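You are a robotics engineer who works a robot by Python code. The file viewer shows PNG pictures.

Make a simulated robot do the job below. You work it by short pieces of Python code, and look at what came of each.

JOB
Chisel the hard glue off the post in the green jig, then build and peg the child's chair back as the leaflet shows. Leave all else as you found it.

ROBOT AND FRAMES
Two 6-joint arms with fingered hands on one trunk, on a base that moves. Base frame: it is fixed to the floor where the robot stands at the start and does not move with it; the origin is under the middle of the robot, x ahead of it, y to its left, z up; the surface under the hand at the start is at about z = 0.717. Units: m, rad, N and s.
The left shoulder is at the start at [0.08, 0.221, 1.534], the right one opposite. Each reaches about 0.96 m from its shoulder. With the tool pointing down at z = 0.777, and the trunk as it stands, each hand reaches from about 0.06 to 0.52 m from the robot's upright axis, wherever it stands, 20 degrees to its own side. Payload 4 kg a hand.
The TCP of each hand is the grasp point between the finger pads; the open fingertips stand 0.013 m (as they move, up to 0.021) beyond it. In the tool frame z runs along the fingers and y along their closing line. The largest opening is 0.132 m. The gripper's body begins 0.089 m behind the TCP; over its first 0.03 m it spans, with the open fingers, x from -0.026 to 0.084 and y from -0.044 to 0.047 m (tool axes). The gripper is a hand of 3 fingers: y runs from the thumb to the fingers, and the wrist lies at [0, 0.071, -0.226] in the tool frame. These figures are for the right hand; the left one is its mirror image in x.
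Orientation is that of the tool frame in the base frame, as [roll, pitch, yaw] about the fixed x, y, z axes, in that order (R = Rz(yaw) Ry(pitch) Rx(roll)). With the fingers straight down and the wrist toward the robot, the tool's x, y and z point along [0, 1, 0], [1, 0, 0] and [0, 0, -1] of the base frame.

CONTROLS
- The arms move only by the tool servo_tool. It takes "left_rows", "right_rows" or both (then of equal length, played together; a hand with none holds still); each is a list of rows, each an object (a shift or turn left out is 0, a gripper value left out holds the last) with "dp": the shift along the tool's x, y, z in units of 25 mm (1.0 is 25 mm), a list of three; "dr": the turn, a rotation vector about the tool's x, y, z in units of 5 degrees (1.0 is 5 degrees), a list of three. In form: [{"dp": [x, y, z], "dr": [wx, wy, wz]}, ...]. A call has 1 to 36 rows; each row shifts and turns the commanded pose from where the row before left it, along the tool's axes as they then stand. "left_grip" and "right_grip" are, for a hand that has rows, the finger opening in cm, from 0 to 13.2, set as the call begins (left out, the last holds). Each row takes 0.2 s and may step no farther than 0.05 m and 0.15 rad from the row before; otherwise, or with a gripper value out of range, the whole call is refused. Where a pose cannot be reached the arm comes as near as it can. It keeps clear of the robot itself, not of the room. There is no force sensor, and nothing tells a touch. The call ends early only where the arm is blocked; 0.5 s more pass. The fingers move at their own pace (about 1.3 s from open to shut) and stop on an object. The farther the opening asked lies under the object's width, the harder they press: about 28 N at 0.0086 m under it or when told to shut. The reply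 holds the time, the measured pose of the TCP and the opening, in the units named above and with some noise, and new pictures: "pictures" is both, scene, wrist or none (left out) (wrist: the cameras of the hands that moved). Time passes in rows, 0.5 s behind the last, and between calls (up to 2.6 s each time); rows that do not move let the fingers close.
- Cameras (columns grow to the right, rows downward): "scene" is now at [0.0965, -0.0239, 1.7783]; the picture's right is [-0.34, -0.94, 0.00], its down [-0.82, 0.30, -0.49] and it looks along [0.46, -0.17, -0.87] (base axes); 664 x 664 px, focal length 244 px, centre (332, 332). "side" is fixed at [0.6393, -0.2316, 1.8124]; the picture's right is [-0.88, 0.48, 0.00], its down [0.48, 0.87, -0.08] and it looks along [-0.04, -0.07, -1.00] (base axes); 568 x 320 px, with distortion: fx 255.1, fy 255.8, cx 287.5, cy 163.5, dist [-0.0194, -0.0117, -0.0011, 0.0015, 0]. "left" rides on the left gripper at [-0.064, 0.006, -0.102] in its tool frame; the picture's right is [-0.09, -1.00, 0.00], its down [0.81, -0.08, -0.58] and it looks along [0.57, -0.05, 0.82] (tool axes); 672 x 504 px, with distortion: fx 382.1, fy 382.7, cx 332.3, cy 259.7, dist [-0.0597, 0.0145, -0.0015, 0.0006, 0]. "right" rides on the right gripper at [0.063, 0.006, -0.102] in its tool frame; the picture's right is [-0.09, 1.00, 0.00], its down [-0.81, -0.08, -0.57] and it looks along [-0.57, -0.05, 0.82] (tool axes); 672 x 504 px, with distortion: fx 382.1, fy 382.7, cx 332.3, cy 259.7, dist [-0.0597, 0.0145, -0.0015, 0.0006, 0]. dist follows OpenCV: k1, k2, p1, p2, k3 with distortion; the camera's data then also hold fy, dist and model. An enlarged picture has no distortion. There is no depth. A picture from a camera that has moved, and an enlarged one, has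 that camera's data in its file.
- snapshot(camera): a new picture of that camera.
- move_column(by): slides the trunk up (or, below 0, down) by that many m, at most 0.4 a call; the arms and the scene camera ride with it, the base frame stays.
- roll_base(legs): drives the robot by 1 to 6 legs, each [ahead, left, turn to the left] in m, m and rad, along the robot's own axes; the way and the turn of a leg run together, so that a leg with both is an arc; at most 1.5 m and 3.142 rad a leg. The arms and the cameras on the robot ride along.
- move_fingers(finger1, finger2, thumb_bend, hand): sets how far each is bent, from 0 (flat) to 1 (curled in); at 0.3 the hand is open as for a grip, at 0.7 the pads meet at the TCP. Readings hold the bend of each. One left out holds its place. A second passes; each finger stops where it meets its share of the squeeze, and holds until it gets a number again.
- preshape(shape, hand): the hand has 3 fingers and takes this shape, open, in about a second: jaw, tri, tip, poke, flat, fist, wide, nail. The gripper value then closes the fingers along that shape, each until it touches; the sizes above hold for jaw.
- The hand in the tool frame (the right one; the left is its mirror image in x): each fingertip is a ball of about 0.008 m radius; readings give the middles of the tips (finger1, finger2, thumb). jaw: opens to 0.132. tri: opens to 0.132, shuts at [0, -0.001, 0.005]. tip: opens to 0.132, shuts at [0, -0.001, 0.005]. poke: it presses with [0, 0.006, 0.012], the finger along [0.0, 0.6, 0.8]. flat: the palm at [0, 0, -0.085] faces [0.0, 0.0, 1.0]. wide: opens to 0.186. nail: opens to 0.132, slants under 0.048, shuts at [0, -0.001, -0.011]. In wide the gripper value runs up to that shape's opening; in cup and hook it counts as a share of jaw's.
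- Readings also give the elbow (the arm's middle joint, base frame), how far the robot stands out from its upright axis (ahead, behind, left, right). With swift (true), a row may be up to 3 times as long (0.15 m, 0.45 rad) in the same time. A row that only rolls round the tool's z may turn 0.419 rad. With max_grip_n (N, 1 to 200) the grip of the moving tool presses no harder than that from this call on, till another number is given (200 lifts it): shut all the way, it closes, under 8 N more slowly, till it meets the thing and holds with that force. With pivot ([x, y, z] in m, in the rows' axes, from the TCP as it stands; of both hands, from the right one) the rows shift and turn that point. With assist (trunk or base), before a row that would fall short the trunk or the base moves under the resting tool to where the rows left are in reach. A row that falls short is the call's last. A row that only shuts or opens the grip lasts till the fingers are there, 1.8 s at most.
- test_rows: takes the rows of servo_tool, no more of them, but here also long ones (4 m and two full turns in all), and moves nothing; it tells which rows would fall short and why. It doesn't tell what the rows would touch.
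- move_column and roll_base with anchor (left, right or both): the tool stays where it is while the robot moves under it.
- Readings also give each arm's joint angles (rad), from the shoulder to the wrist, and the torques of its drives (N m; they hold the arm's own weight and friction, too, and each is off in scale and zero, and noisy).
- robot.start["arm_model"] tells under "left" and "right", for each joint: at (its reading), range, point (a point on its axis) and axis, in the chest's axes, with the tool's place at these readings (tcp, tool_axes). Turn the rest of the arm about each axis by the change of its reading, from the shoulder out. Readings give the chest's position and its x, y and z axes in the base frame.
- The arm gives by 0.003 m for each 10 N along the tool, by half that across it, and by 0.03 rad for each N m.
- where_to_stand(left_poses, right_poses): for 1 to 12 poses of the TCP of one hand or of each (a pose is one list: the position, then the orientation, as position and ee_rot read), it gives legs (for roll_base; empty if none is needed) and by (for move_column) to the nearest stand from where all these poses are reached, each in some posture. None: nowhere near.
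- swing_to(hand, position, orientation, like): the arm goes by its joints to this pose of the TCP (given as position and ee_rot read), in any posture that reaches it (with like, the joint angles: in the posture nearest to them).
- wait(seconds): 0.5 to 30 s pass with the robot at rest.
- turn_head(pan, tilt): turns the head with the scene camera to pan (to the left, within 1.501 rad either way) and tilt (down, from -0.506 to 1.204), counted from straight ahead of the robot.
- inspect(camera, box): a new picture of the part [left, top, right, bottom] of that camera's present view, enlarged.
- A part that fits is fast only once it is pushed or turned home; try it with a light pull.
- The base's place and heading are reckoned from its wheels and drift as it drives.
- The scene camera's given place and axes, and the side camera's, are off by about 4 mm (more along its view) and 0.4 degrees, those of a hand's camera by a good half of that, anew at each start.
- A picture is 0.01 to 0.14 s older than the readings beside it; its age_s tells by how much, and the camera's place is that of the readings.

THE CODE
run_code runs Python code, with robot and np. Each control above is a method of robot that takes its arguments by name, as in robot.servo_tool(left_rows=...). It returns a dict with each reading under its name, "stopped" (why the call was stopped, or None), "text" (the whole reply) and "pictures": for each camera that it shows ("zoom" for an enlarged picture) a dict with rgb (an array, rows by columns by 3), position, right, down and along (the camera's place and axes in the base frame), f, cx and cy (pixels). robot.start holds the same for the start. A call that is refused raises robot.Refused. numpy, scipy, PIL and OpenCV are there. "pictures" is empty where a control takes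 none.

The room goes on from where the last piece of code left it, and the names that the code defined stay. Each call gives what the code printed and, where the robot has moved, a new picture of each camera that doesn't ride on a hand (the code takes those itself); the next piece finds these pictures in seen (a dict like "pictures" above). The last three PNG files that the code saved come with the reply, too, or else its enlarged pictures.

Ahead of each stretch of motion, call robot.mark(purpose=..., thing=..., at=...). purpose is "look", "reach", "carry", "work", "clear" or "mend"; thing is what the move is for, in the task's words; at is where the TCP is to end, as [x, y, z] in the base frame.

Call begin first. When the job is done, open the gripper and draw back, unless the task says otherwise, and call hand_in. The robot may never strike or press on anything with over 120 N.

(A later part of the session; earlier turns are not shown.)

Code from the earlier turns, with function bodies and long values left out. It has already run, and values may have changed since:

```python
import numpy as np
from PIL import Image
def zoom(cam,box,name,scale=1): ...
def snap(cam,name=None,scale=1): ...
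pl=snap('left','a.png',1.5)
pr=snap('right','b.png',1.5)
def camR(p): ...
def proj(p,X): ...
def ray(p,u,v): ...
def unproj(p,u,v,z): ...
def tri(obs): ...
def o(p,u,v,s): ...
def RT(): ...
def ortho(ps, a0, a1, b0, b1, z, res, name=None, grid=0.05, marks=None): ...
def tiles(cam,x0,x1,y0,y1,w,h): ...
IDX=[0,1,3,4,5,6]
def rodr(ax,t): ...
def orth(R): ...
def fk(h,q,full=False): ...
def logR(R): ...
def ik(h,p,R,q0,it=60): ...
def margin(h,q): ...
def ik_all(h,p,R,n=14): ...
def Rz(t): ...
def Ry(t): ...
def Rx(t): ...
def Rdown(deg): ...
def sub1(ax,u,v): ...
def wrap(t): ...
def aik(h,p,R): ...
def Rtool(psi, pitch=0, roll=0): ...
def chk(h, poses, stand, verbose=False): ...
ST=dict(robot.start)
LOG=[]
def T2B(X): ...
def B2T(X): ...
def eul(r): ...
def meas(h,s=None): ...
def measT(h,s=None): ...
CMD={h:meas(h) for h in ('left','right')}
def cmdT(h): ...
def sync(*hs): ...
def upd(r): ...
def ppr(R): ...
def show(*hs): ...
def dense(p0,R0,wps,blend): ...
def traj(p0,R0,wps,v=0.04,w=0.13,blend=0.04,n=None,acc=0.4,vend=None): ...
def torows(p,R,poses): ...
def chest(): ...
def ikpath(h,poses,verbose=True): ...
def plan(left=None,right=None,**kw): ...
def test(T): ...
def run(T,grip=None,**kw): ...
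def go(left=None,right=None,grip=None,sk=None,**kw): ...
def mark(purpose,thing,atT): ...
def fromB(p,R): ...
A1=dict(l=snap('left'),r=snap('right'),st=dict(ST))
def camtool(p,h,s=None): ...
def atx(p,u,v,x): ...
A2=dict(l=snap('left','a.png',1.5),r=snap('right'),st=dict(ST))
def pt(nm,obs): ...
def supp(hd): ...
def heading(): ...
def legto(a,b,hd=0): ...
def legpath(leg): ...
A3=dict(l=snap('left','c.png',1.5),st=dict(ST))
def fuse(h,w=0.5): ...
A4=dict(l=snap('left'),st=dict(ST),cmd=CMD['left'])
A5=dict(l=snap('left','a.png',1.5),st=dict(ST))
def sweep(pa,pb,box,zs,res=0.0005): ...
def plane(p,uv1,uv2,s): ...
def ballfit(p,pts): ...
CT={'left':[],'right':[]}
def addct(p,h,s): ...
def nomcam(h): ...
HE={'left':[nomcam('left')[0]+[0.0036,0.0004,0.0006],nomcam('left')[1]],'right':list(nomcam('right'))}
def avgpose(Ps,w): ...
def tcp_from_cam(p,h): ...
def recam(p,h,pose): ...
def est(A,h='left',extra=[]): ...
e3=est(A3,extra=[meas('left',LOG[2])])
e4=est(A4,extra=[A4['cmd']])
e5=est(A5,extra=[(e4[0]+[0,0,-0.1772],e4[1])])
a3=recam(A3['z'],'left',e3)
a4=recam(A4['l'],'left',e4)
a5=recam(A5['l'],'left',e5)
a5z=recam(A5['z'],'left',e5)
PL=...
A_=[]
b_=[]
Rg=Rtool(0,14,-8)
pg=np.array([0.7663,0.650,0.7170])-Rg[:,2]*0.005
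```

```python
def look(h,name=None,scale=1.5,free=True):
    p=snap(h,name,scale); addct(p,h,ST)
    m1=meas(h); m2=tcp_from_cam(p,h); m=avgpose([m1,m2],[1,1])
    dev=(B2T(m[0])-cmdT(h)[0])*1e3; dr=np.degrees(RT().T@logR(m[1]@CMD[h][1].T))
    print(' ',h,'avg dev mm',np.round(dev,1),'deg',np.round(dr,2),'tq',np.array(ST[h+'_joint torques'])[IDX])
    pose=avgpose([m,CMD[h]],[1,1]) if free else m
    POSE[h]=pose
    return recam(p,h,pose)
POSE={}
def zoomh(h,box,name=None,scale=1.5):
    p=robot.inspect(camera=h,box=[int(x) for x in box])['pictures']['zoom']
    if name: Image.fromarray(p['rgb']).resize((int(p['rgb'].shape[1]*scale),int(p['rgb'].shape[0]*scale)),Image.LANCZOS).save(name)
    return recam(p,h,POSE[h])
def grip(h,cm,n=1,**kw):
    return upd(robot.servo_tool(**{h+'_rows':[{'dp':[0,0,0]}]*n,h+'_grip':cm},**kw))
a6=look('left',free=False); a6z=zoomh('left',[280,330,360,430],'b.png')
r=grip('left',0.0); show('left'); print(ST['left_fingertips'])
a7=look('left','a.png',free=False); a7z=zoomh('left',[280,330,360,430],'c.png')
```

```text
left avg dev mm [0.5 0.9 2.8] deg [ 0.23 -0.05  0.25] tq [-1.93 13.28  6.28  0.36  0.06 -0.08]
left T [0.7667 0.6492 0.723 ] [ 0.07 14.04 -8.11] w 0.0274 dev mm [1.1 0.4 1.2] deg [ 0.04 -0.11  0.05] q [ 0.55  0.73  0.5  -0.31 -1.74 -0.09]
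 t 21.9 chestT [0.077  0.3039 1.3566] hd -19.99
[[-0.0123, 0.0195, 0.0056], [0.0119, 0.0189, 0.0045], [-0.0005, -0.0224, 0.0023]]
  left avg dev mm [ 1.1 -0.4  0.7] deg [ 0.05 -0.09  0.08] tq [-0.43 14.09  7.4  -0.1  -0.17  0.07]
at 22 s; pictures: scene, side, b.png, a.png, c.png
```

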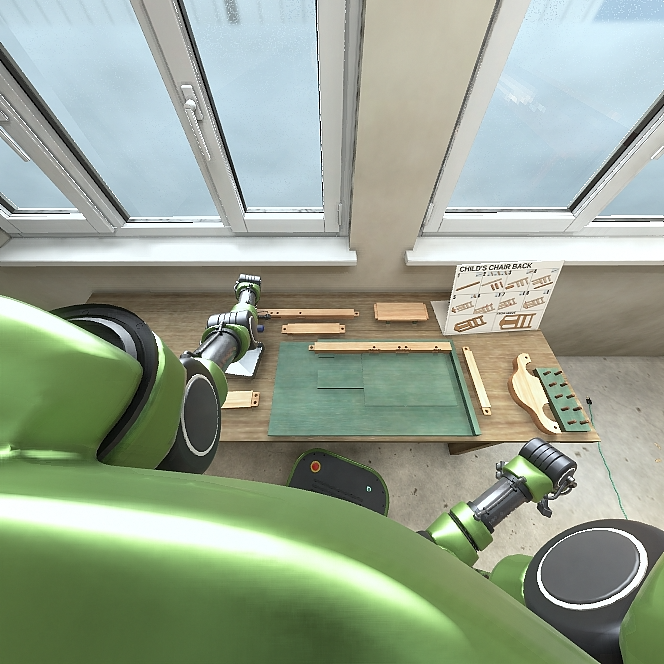

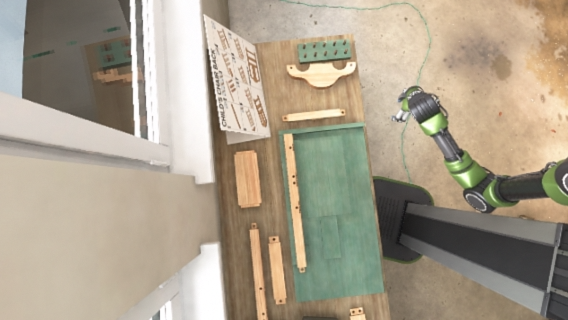

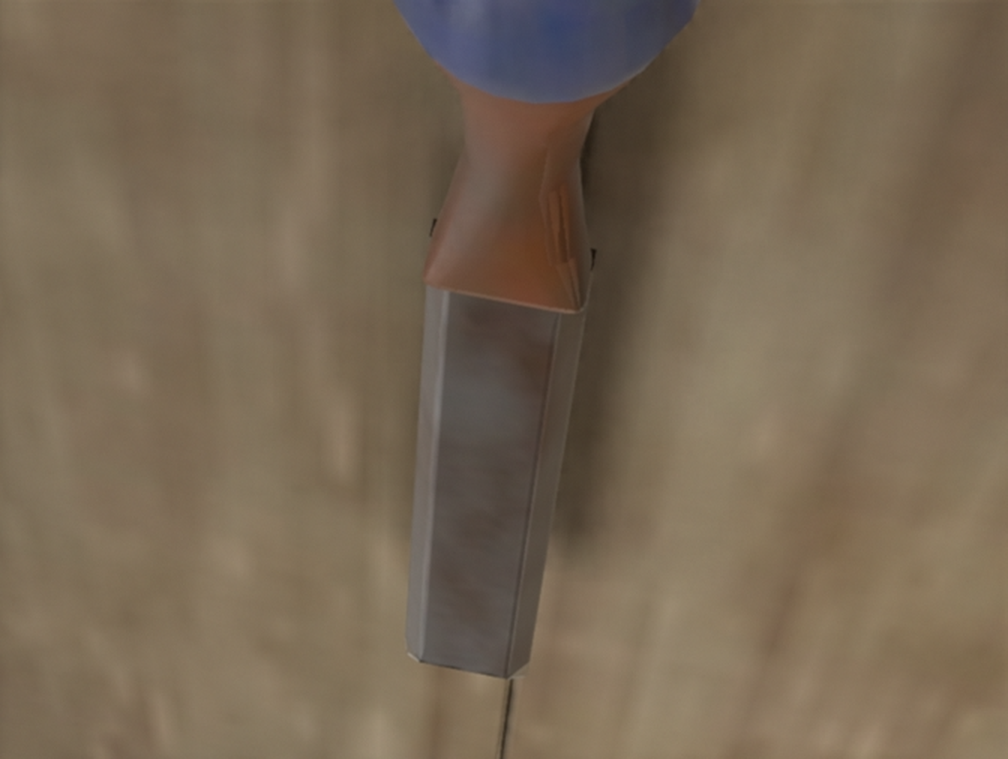

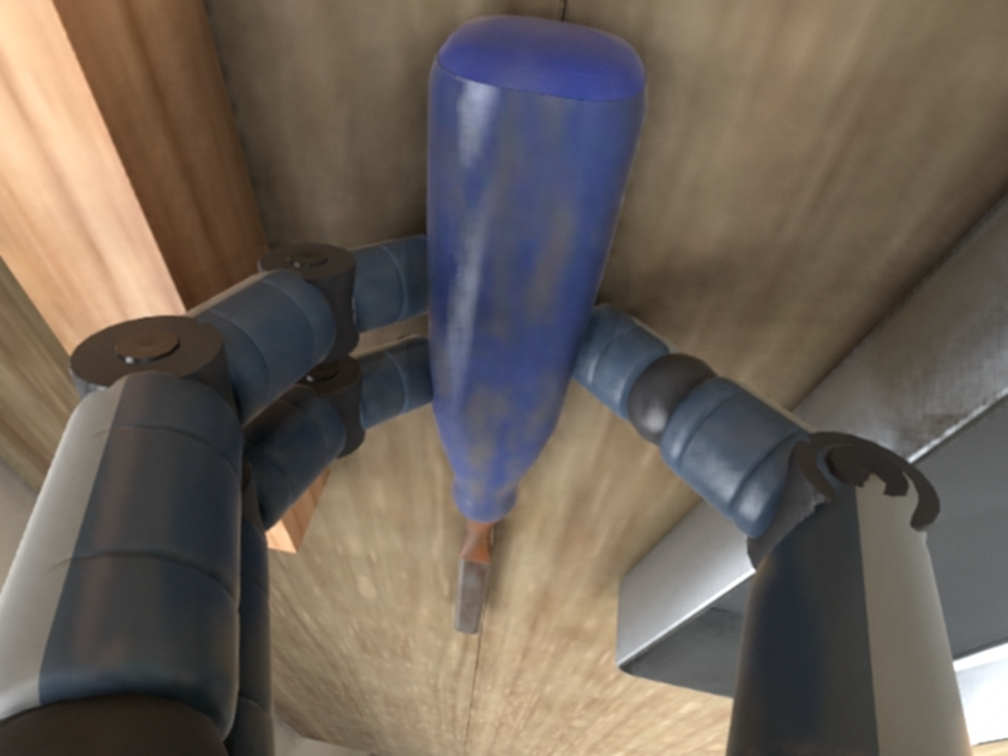

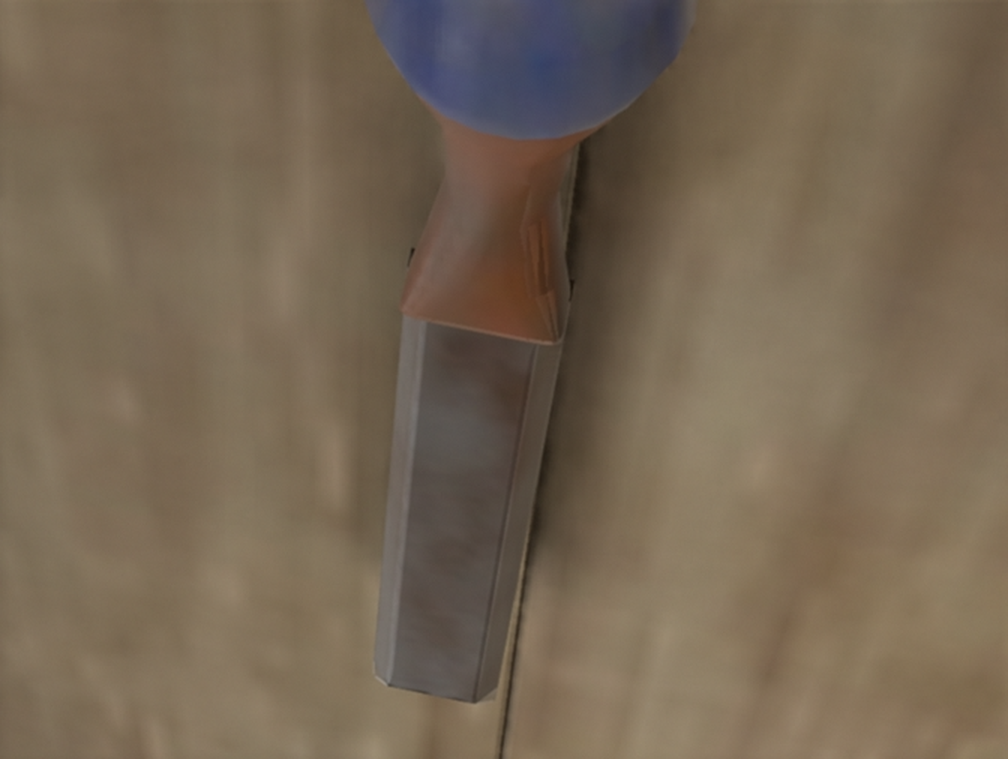

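```python
def atb(p,u,v,s,b):
    d=RT().T@ray(*o(p,u,v,s)); c=B2T(p['position']); return c+d*(b-c[1])/d[1]
c1=atb(a7z,374,680,1.5,0.846); c2=atb(a7z,495,700,1.5,0.846); s1=atb(a7z,402,315,1.5,0.759); s2=atb(a7z,557,343,1.5,0.759)
print(c1,c2,s1,s2)
tip=(c1+c2)/2; d=tip-((s1+s2)/2-[0,0,0.004]); d/=np.linalg.norm(d); print(tip,d)
def frame(d):   # x along the blade, z up, y = z cross x
    y=np.cross([0,0,1],d); y/=np.linalg.norm(y); return np.stack([d,y,np.cross(d,y)],1)
d[2]=0; d/=np.linalg.norm(d)
pT,RTt=B2T(POSE['left'][0]),RT().T@POSE['left'][1]
CH=(RTt.T@(tip-pT),RTt.T@frame(d)); print(CH)
CH_HOME=(pT,RTt); CH_HOMECMD=cmdT('left')
def chisel(tipT,th,yaw=0):
    d=Rz(np.radians(yaw))@np.array([0,-np.cos(np.radians(th)),-np.sin(np.radians(th))]); R=frame(d)@CH[1].T
    return np.array(tipT)-R@CH[0],R
hov=chisel([0.641,0.178,0.768],20); print(hov[0],ppr(hov[1]))
W=[([0.757,0.648,0.765],Rtool(0,14,-16)),([0.68,0.60,0.82],Rtool(-35,12,-16)),([0.61,0.50,0.86],Rtool(-105,5,-10)),(hov[0]+[-0.005,0.03,0.02],Rz(np.radians(15))@hov[1]),hov]
T=plan(left=W,blend=0.05); test(T)
print([np.round(B2T(p+R@CH[0]),2).tolist() for p,R in T['left'][::3]])
print(chk('left',[chisel([0.641,b,0.745],20) for b in (0.18,0.1,0,-0.1,-0.165)],(0.0776,0.303,-20.3,1.357),True)[0])
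```

```text
[0.7777 0.846  0.7174] [0.766  0.846  0.7172] [0.7751 0.759  0.7199] [0.7638 0.759  0.7199]
[0.7719 0.846  0.7173] [0.028  0.9995 0.0161]
(array([ 0.1904, -0.002 ,  0.0532]), array([[ 0.9696,  0.0289,  0.2428],
       [-0.0046, -0.9906,  0.1365],
       [ 0.2445, -0.1335, -0.9604]]))
[0.6406 0.362  0.8405] [-178.3324   -5.9368   -7.504 ]
   left 27 rows; margins [1.32 1.14 0.55 2.32 0.02 0.2 ] elbow min 0.76 jump 0.34 end [-0.02  0.09  1.85 -0.3  -1.44 -2.8 ]
  test: every row is in reach
left fingertips at the last pose, as now bent (base frame): [[0.717, 0.105, 0.84], [0.708, 0.083, 0.837], [0.751, 0.079, 0.835]]
[[0.77, 0.85, 0.73], [0.79, 0.81, 0.78], [0.81, 0.74, 0.81], [0.83, 0.65, 0.82], [0.83, 0.55, 0.82], [0.8, 0.44, 0.82], [0.77, 0.34, 0.81], [0.72, 0.26, 0.8], [0.67, 0.2, 0.78]]
[-0.02  0.07  1.8  -0.3  -1.37 -2.79] 0.21
[-0.19  0.16  1.68 -0.38 -1.41 -2.62] 0.38
[-0.36  0.32  1.47 -0.45 -1.42 -2.44] 0.56
[-0.5   0.53  1.14 -0.5  -1.38 -2.27] 0.63
[-0.57  0.72  0.8  -0.53 -1.29 -2.13] 0.35
0.21482641558394633
at 22 s; pictures: scene, side
```

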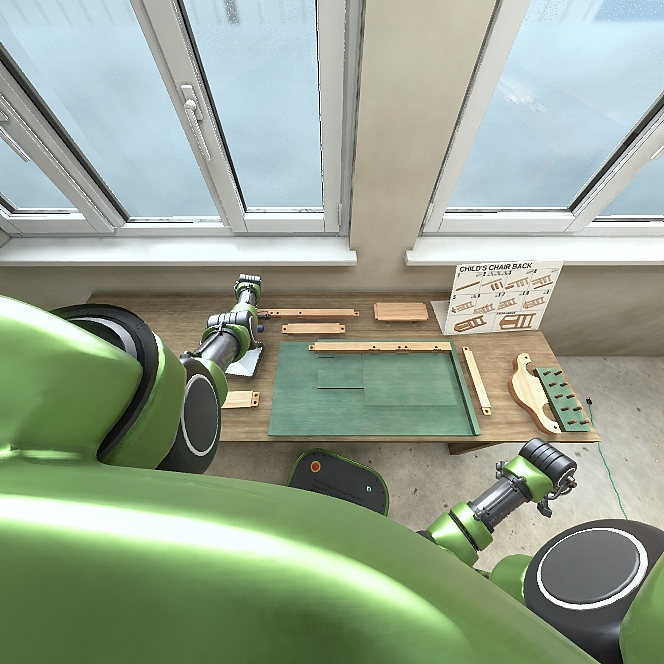

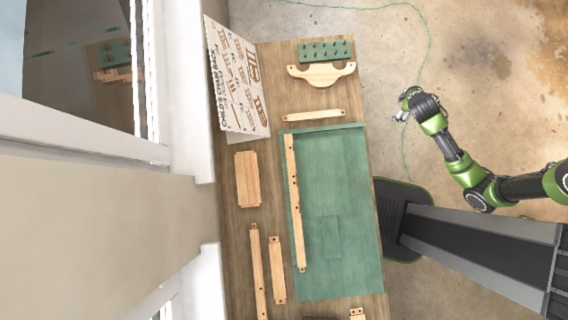

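```python
hov=chisel([0.641,0.178,0.772],20)
W=[([0.757,0.648,0.765],Rtool(0,14,-18)),([0.68,0.60,0.82],Rtool(-40,12,-19)),([0.61,0.50,0.86],Rtool(-105,5,-10)),(hov[0]+[-0.005,0.03,0.02],Rz(np.radians(15))@hov[1]),hov]
WCH=W
T=plan(left=W,blend=0.05,acc=0.25); ikpath('left',T['left'])
mark('carry','chisel',hov[0])
run(T); show('left')
b1=look('left','a.png'); b1z=zoomh('left',[250,340,390,480],'b.png')
zoom('scene',[335,325,415,375],'c.png',1.5);
```

```text
left 29 rows; margins [1.32 1.14 0.54 2.35 0.08 0.2 ] elbow min 0.65 jump 0.25 end [-0.02  0.09  1.86 -0.3  -1.45 -2.81]
left T [0.6396 0.3612 0.8445] [-178.29   -5.73   -7.31] w 0.0269 dev mm [-1.  -0.7  0. ] deg [-0.2  -0.2   0.02] q [-0.02  0.08  1.87 -0.3  -1.44 -2.81]
 t 28.3 chestT [0.0767 0.3017 1.3564] hd -19.99
  left avg dev mm [-1.5 -1.3 -0.2] deg [-0.18 -0.25 -0.01] tq [-0.28  8.1  10.22 -0.32  0.15  0.07]
at 28 s; pictures: scene, side, a.png, b.png, c.png
```

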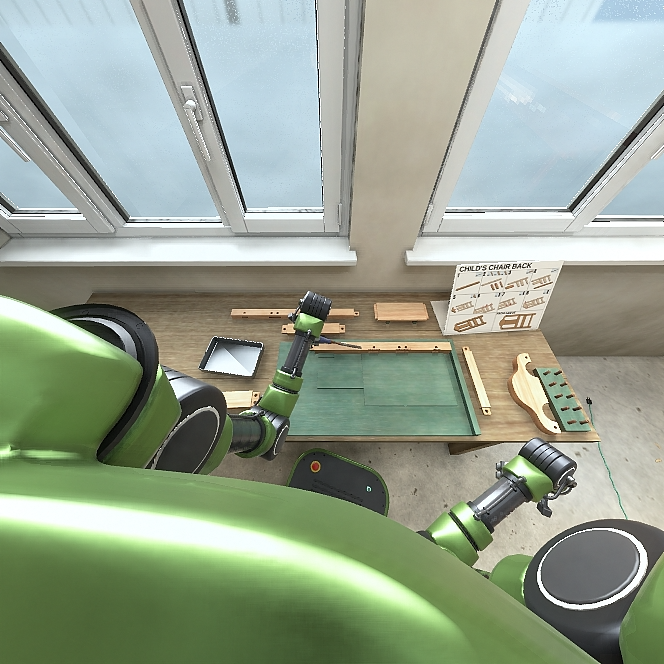

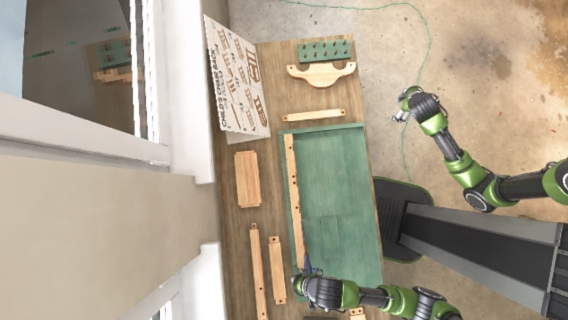

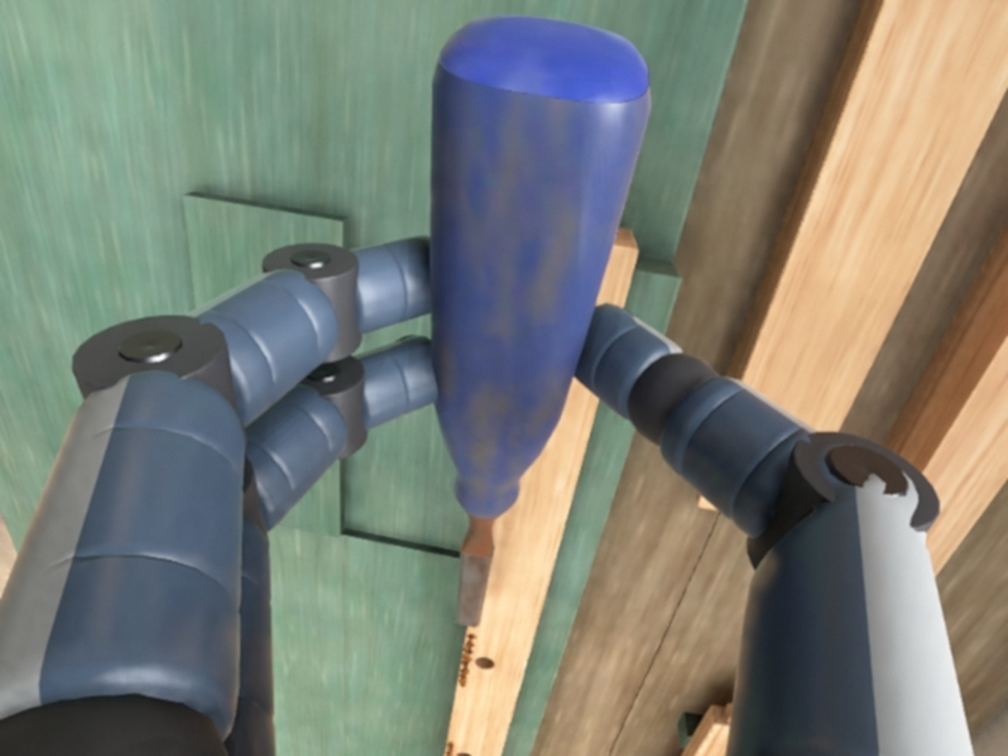

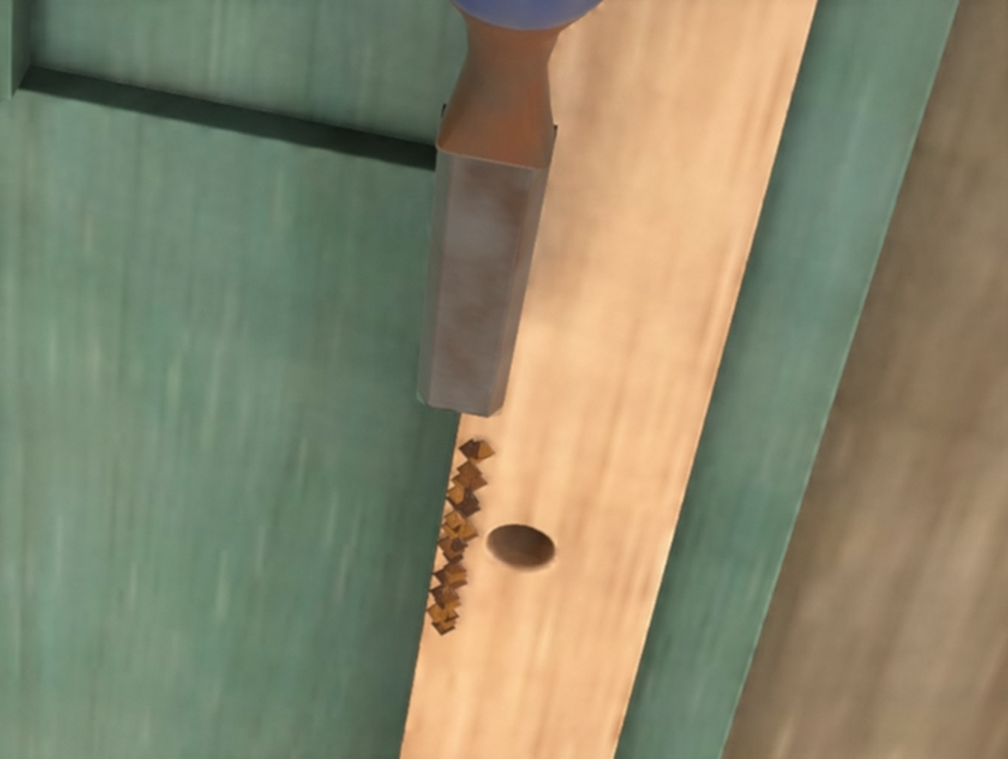

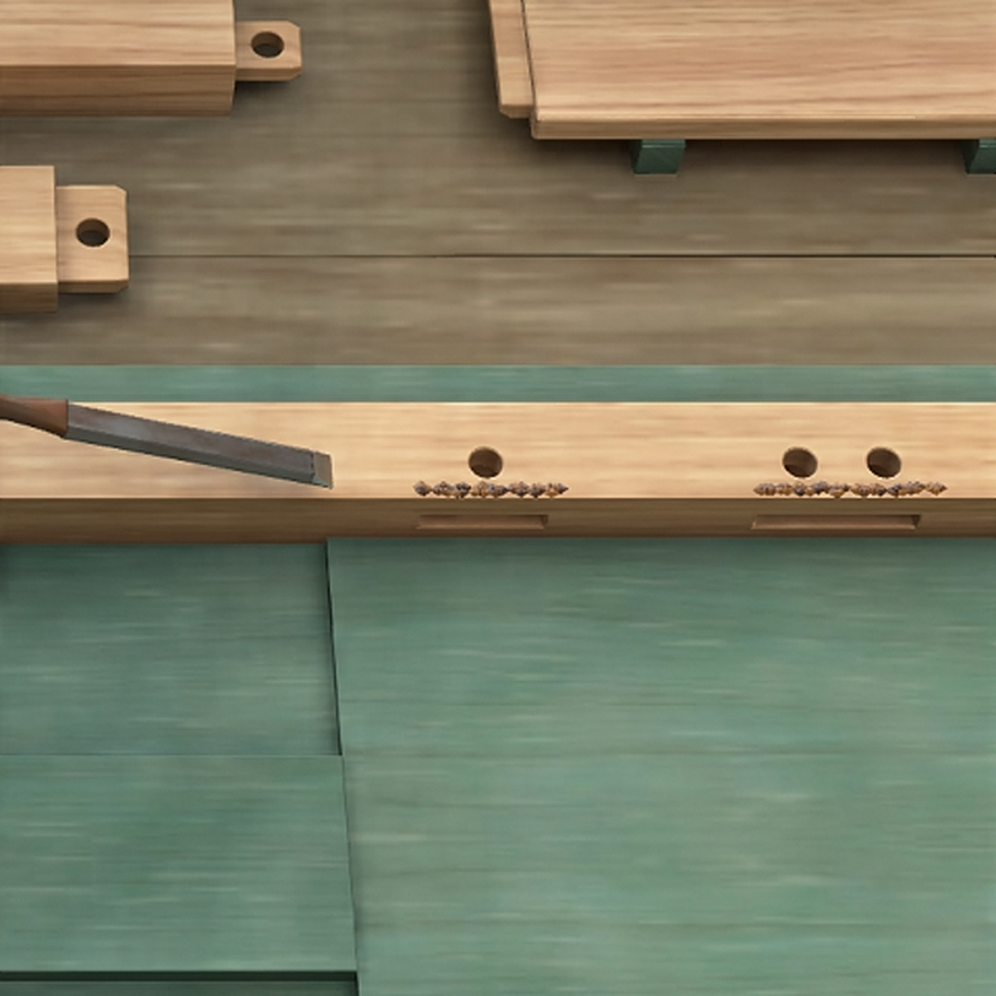

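```python
sc1=zoom('scene',[335,325,415,375],'c.png',1.5)
sd1=zoom('side',[262,190,342,260],'a.png',2)
h1=pt('h1',[o(b1z,521,547,1.5),o(sc1,486,462,1.5)])
e1=pt('edge near',[o(b1z,417,403,1.5),o(sc1,332,488,1.5)])
e2=pt('edge far',[o(b1z,503,415,1.5),o(sc1,331,455,1.5)])
pt('glue start',[o(b1z,476,442,1.5),o(sc1,416,489,1.5)])
pt('glue end',[o(b1z,443,634,1.5),o(sc1,568,489,1.5)])
pt('pad corner',[o(b1z,28,68,1.5),o(sc1,341,755,1.5)])
print('model tip',B2T(POSE['left'][0]+POSE['left'][1]@CH[0]))
for z in (0.746,0.749,0.752):
    print(z,[B2T(unproj(*o(b1z,u,v,1.5),z)) for u,v in ((521,547),(461,415),(400,755),(817,3),(613,755),(476,442),(443,634))])
```

```text
h1 [0.653  0.1211 0.7474] [array([0.5, 0.6]), array([-0.1,  0.3])]
edge near [0.634  0.1738 0.7658] [array([-0.5, -0.7]), array([ 0.1, -0.3])]
edge far [0.6463 0.1732 0.7647] [array([0.1, 0.1]), array([-0. ,  0.1])]
glue start [0.643  0.1445 0.7479] [array([0.3, 0.3]), array([-0.1,  0.2])]
glue end [0.6429 0.0958 0.7478] [array([-0., -0.]), array([ 0., -0.])]
pad corner [0.5625 0.1725 0.7185] [array([4.4, 7.1]), array([-2.6,  3.4])]
model tip [0.6404 0.1772 0.7722]
0.746 [array([0.6529, 0.1192, 0.746 ]), array([0.6399, 0.1476, 0.746 ]), array([0.639 , 0.0565, 0.746 ]), array([0.6771, 0.2401, 0.746 ]), array([0.6753, 0.0689, 0.746 ]), array([0.6429, 0.1421, 0.746 ]), array([0.6429, 0.0929, 0.746 ])]
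0.749 [array([0.6528, 0.1235, 0.749 ]), array([0.64  , 0.1515, 0.749 ]), array([0.6391, 0.0616, 0.749 ]), array([0.6767, 0.2426, 0.749 ]), array([0.6749, 0.0739, 0.749 ]), array([0.6429, 0.146 , 0.749 ]), array([0.6429, 0.0976, 0.749 ])]
0.752 [array([0.6527, 0.1277, 0.752 ]), array([0.6401, 0.1553, 0.752 ]), array([0.6392, 0.0668, 0.752 ]), array([0.6762, 0.2451, 0.752 ]), array([0.6745, 0.0789, 0.752 ]), array([0.643, 0.15 , 0.752]), array([0.643 , 0.1022, 0.752 ])]
at 28 s; pictures: c.png, a.png
```

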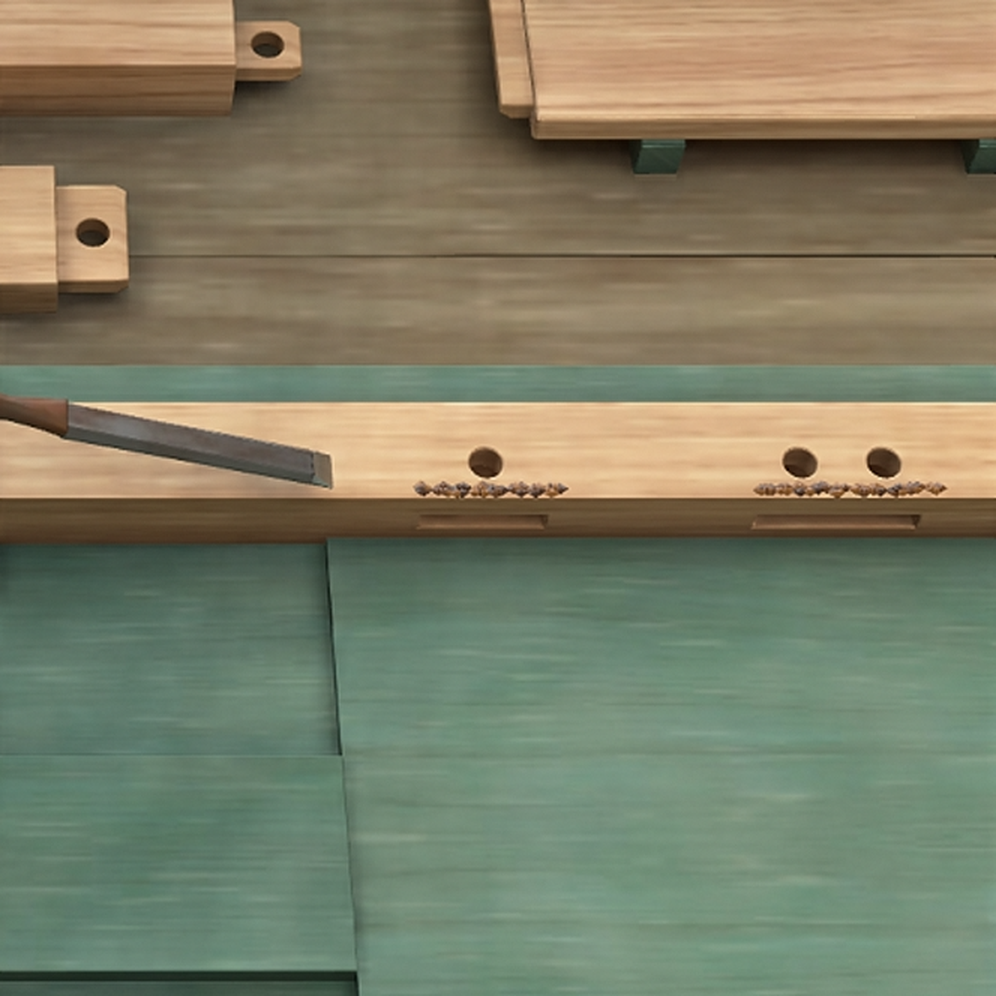

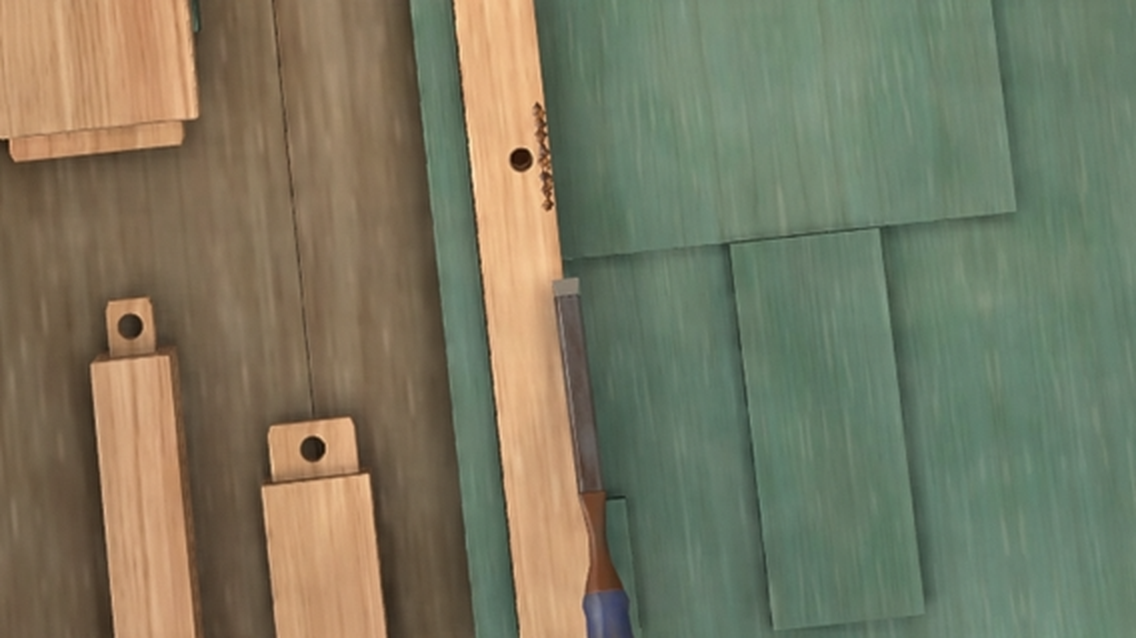

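```python
pT,RTt=B2T(POSE['left'][0]),RT().T@POSE['left'][1]
CH=(RTt.T@(np.array([0.6402,0.1735,0.7652])-pT),CH[1]); print(CH[0])
ZP=0.7476
ag=lambda b:0.6437+0.005*(b-0.12)
p0=chisel([ag(0.16),0.160,ZP-0.005],20)
mark('work','glue on the post',chisel([ag(0.085),0.085,ZP-0.005],20)[0])
go(left=[chisel([ag(0.16),0.166,ZP+0.004],20),p0],v=0.008,blend=0.003); show('left')
b2=look('left',free=False); b2z=zoomh('left',[250,340,390,480],'a.png')
go(left=[chisel([ag(0.085),0.085,ZP-0.005],20)],v=0.01); show('left')
b3=look('left',free=False); b3z=zoomh('left',[250,340,390,480],'b.png')
zoom('scene',[345,330,405,365],'c.png',1.5);
```

```text
[ 0.1948 -0.0026  0.0598]
left T [0.6432 0.3469 0.821 ] [-178.35   -5.73   -7.54] w 0.0272 dev mm [-0.5 -0.8 -1. ] deg [-0.21  0.03 -0.01] q [-0.04  0.08  1.8  -0.31 -1.39 -2.76]
 t 29.8 chestT [0.0769 0.3017 1.3564] hd -19.99
  left avg dev mm [-0.8 -1.1 -0.6] deg [-0.25 -0.04 -0.02] tq [-0.96  8.11 10.9  -0.29  0.32  0.11]
left T [0.6435 0.2721 0.8219] [-178.35   -5.73   -7.54] w 0.0272 dev mm [ 0.2 -0.6 -0.1] deg [-0.21  0.03 -0.01] q [-0.2   0.18  1.68 -0.38 -1.42 -2.61]
 t 32.3 chestT [0.0768 0.3015 1.3564] hd -19.99
  left avg dev mm [-0.2 -0.6  0.5] deg [-0.23 -0.04 -0.02] tq [ 0.03 10.66 10.19 -0.26  0.26  0.19]
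at 32 s; pictures: scene, side, a.png, b.png, c.png
```

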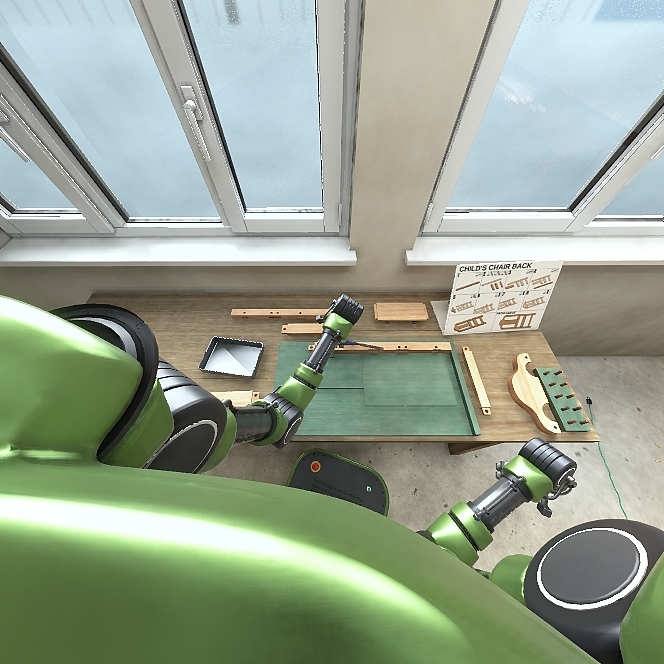

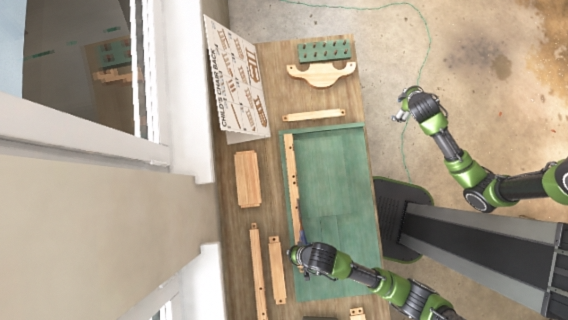

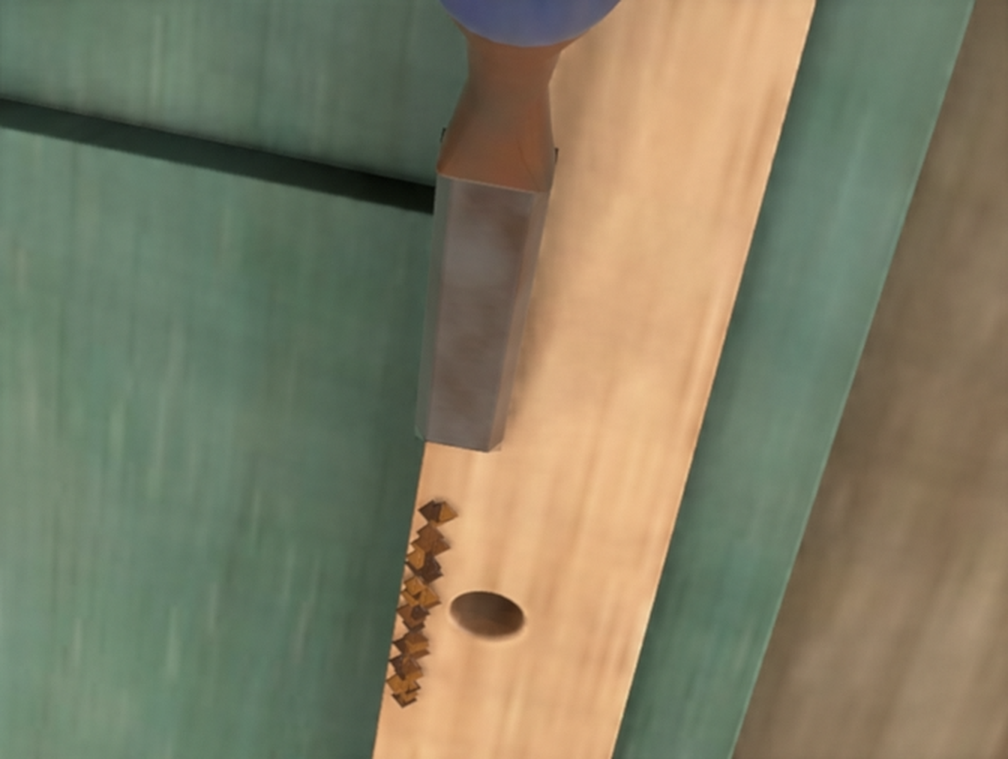

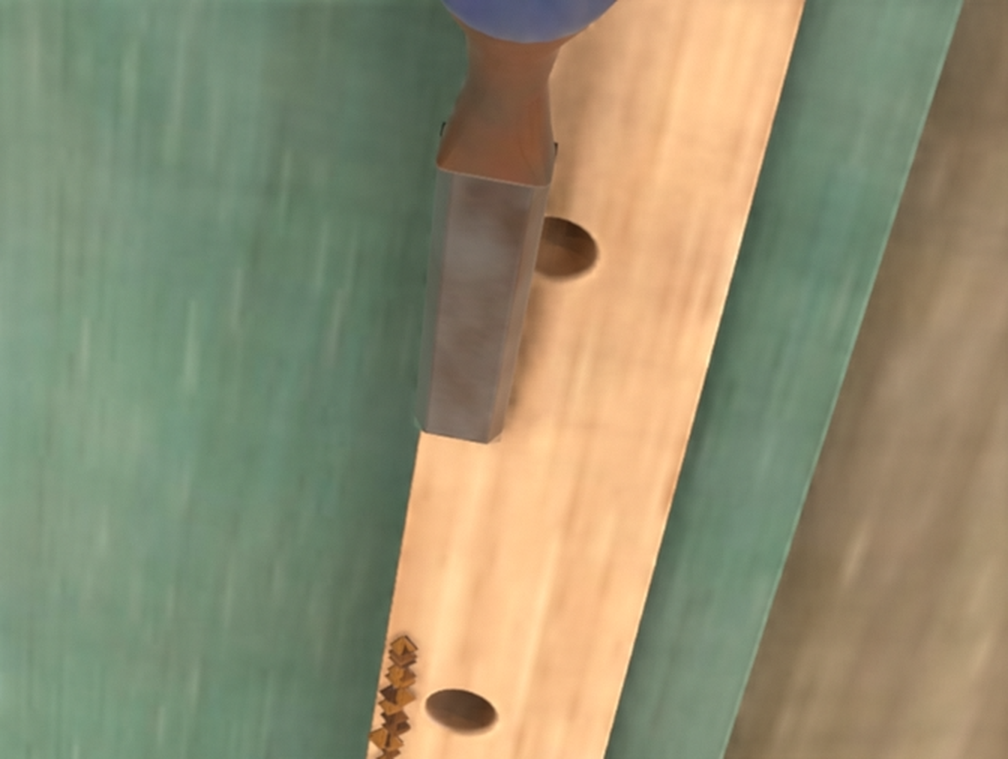

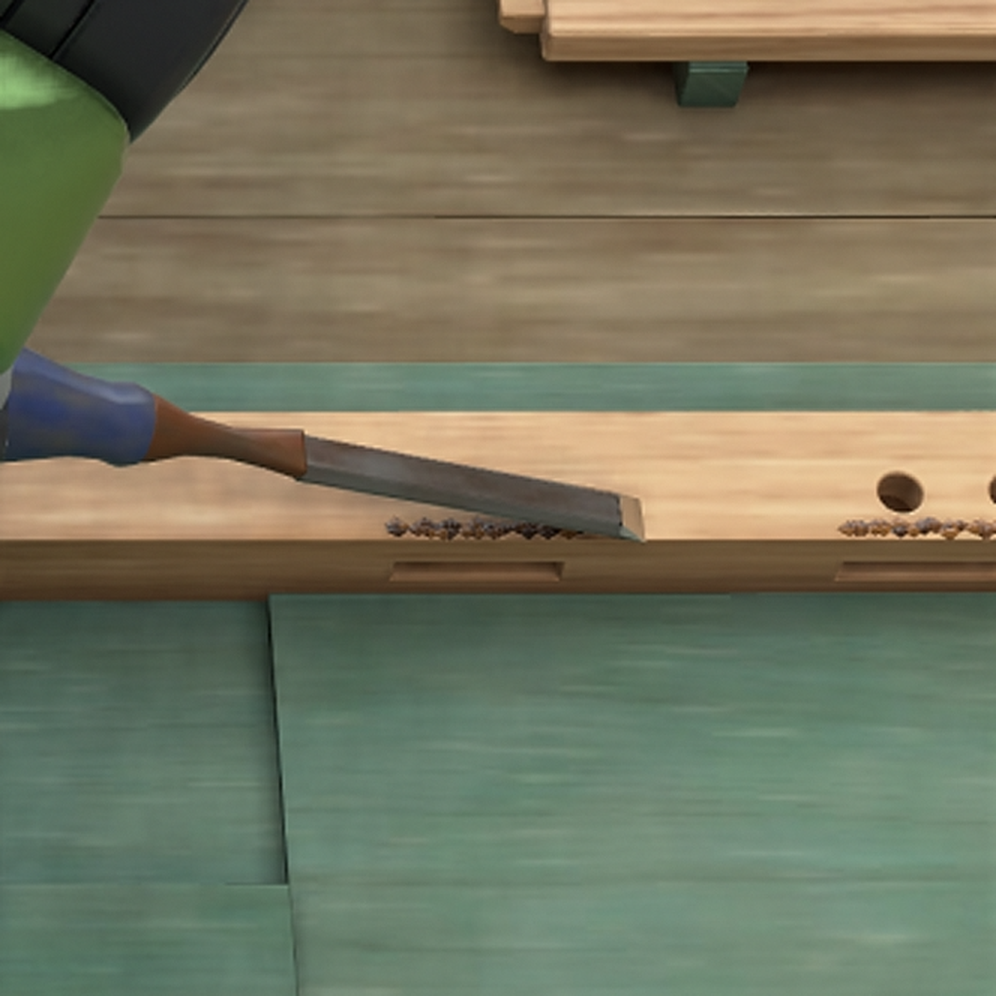

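```python
sc2=zoom('scene',[335,325,415,375],'c.png',1.5)
A=ortho(sc1,0.62,0.68,0.07,0.17,0.748,0.0001,grid=0); B_=ortho(sc2,0.62,0.68,0.07,0.17,0.748,0.0001,grid=0)
Image.fromarray(np.vstack([A,B_])).save('c.png')
for s in LOG[-5:]: print(s['t'],s['left_fingertips'],s['left_bend'],s['left_width'],s['left_joint torques'])
```

```text
20.1 [[-0.0121, 0.0311, 0.0051], [0.0126, 0.0309, 0.0055], [0.0004, -0.0319, 0.0047]] [0.56, 0.56, 0.55] 0.047 [-1.93, 13.28, 1.08, 6.28, 0.36, 0.06, -0.08]
21.9 [[-0.0123, 0.0195, 0.0056], [0.0119, 0.0189, 0.0045], [-0.0005, -0.0224, 0.0023]] [0.63, 0.64, 0.61] 0.0274 [-0.43, 14.09, 0.73, 7.4, -0.1, -0.17, 0.07]
28.3 [[-0.0123, 0.0195, 0.0056], [0.0121, 0.018, 0.005], [-0.0005, -0.0224, 0.0023]] [0.64, 0.64, 0.61] 0.0269 [-0.28, 8.1, 0.96, 10.22, -0.32, 0.15, 0.07]
29.8 [[-0.0123, 0.0195, 0.0056], [0.0115, 0.0183, 0.0036], [-0.0005, -0.0224, 0.0023]] [0.64, 0.64, 0.61] 0.0272 [-0.96, 8.11, 0.45, 10.9, -0.29, 0.32, 0.11]
32.3 [[-0.0123, 0.0195, 0.0056], [0.0115, 0.0183, 0.0036], [-0.0005, -0.0224, 0.0023]] [0.64, 0.64, 0.61] 0.0272 [0.03, 10.66, 1.02, 10.19, -0.26, 0.26, 0.19]
at 32 s; pictures: c.png
```

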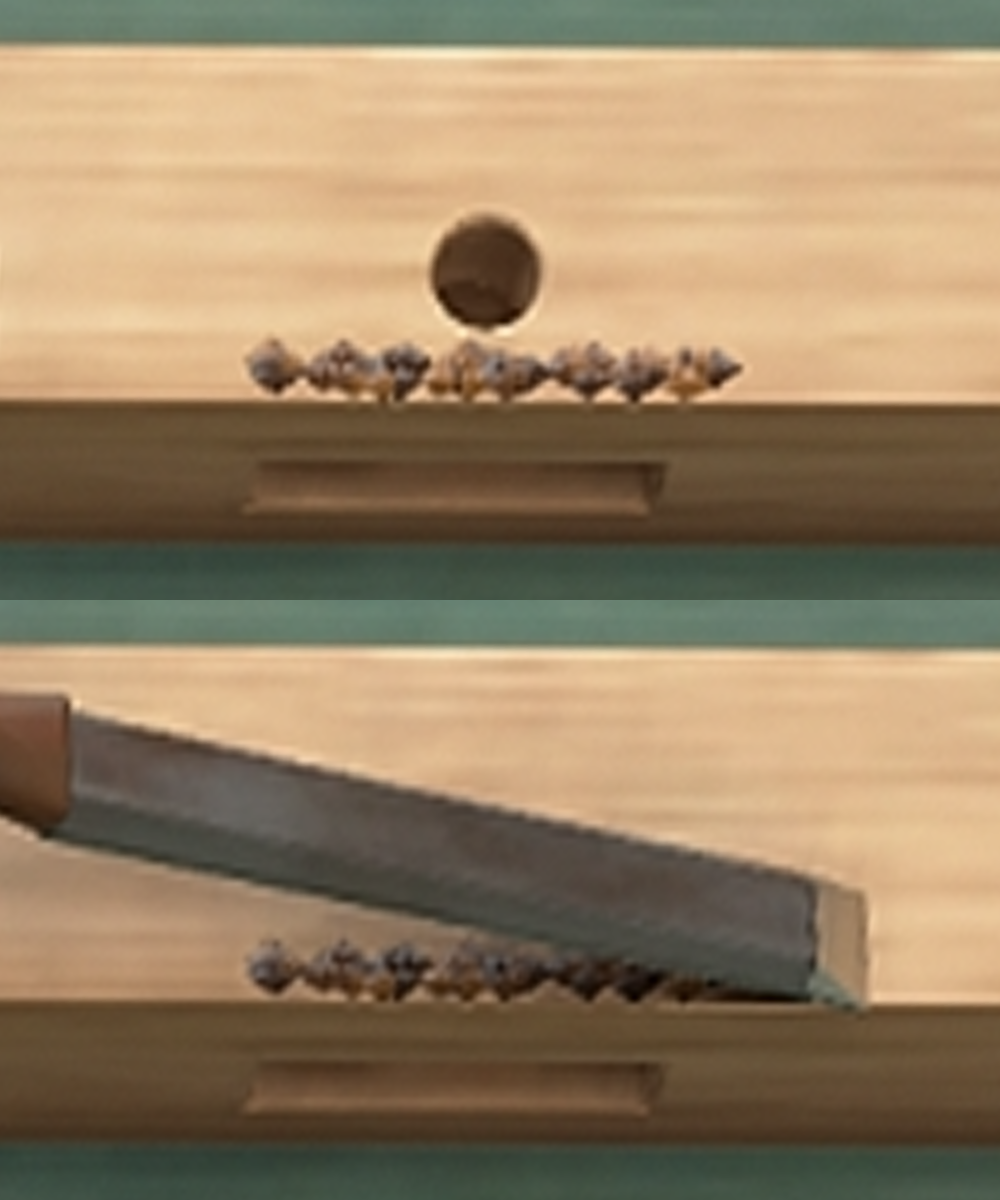

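```python
def chis2(b,th,dl,a=None,dz=0):
    p,R=chisel([ag(b) if a is None else a,b,ZP+dz],th); c=p+R@np.array([0,0,0.004])
    Rr=Rx(np.radians(dl))      # about +a: tip (toward -b) goes down
    return c+Rr@(p-c),Rr@R
p,R=chis2(0.05,30,6); print(p,ppr(R),p+R@CH[0])
mark('work','glue on the post',chis2(-0.04,30,6)[0])
go(left=[chis2(0.05,30,6)],v=0.012,w=0.05); show('left'); print(ST['left_fingertips'])
b4=look('left',free=False); b4z=zoomh('left',[250,370,390,504],'a.png')
go(left=[chis2(-0.04,30,6)],v=0.01); show('left'); print(ST['left_fingertips'])
b5=look('left',free=False); b5z=zoomh('left',[250,370,390,504],'b.png')
sc3=zoom('scene',[360,325,440,375],'c.png',1.5);
```

```text
[0.6432 0.2206 0.8583] [-178.2119  -21.9296   -7.0085] [0.6434 0.0621 0.7302]
left T [0.6427 0.2202 0.8599] [-178.35  -21.89   -6.97] w 0.0271 dev mm [-0.5 -0.5  1.6] deg [-0.04 -0.04 -0.15] q [-0.39  0.37  1.47 -0.65 -1.61 -2.58]
 t 34.6 chestT [0.0762 0.3012 1.3574] hd -19.99
[[-0.0128, 0.0181, 0.0056], [0.0115, 0.0183, 0.0036], [0.0005, -0.023, 0.0023]]
  left avg dev mm [-0.5 -1.   1.5] deg [-0.13 -0.04 -0.08] tq [-0.04 11.7   9.47 -0.54  0.05 -0.01]
left T [0.6421 0.1288 0.8596] [-178.35  -21.89   -6.97] w 0.0266 dev mm [-0.6 -1.8  1.3] deg [-0.04 -0.04 -0.15] q [-0.51  0.56  1.16 -0.67 -1.59 -2.42]
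 t 37.3 chestT [0.0763 0.3007 1.3574] hd -19.99
[[-0.0128, 0.0181, 0.0056], [0.0115, 0.0183, 0.0036], [0.0008, -0.0222, 0.0032]]
  left avg dev mm [-1.1 -1.8  0.9] deg [-0.08 -0.04 -0.13] tq [ 0.   14.34  9.28 -0.49  0.06 -0.05]
at 37 s; pictures: scene, side, a.png, b.png, c.png
```

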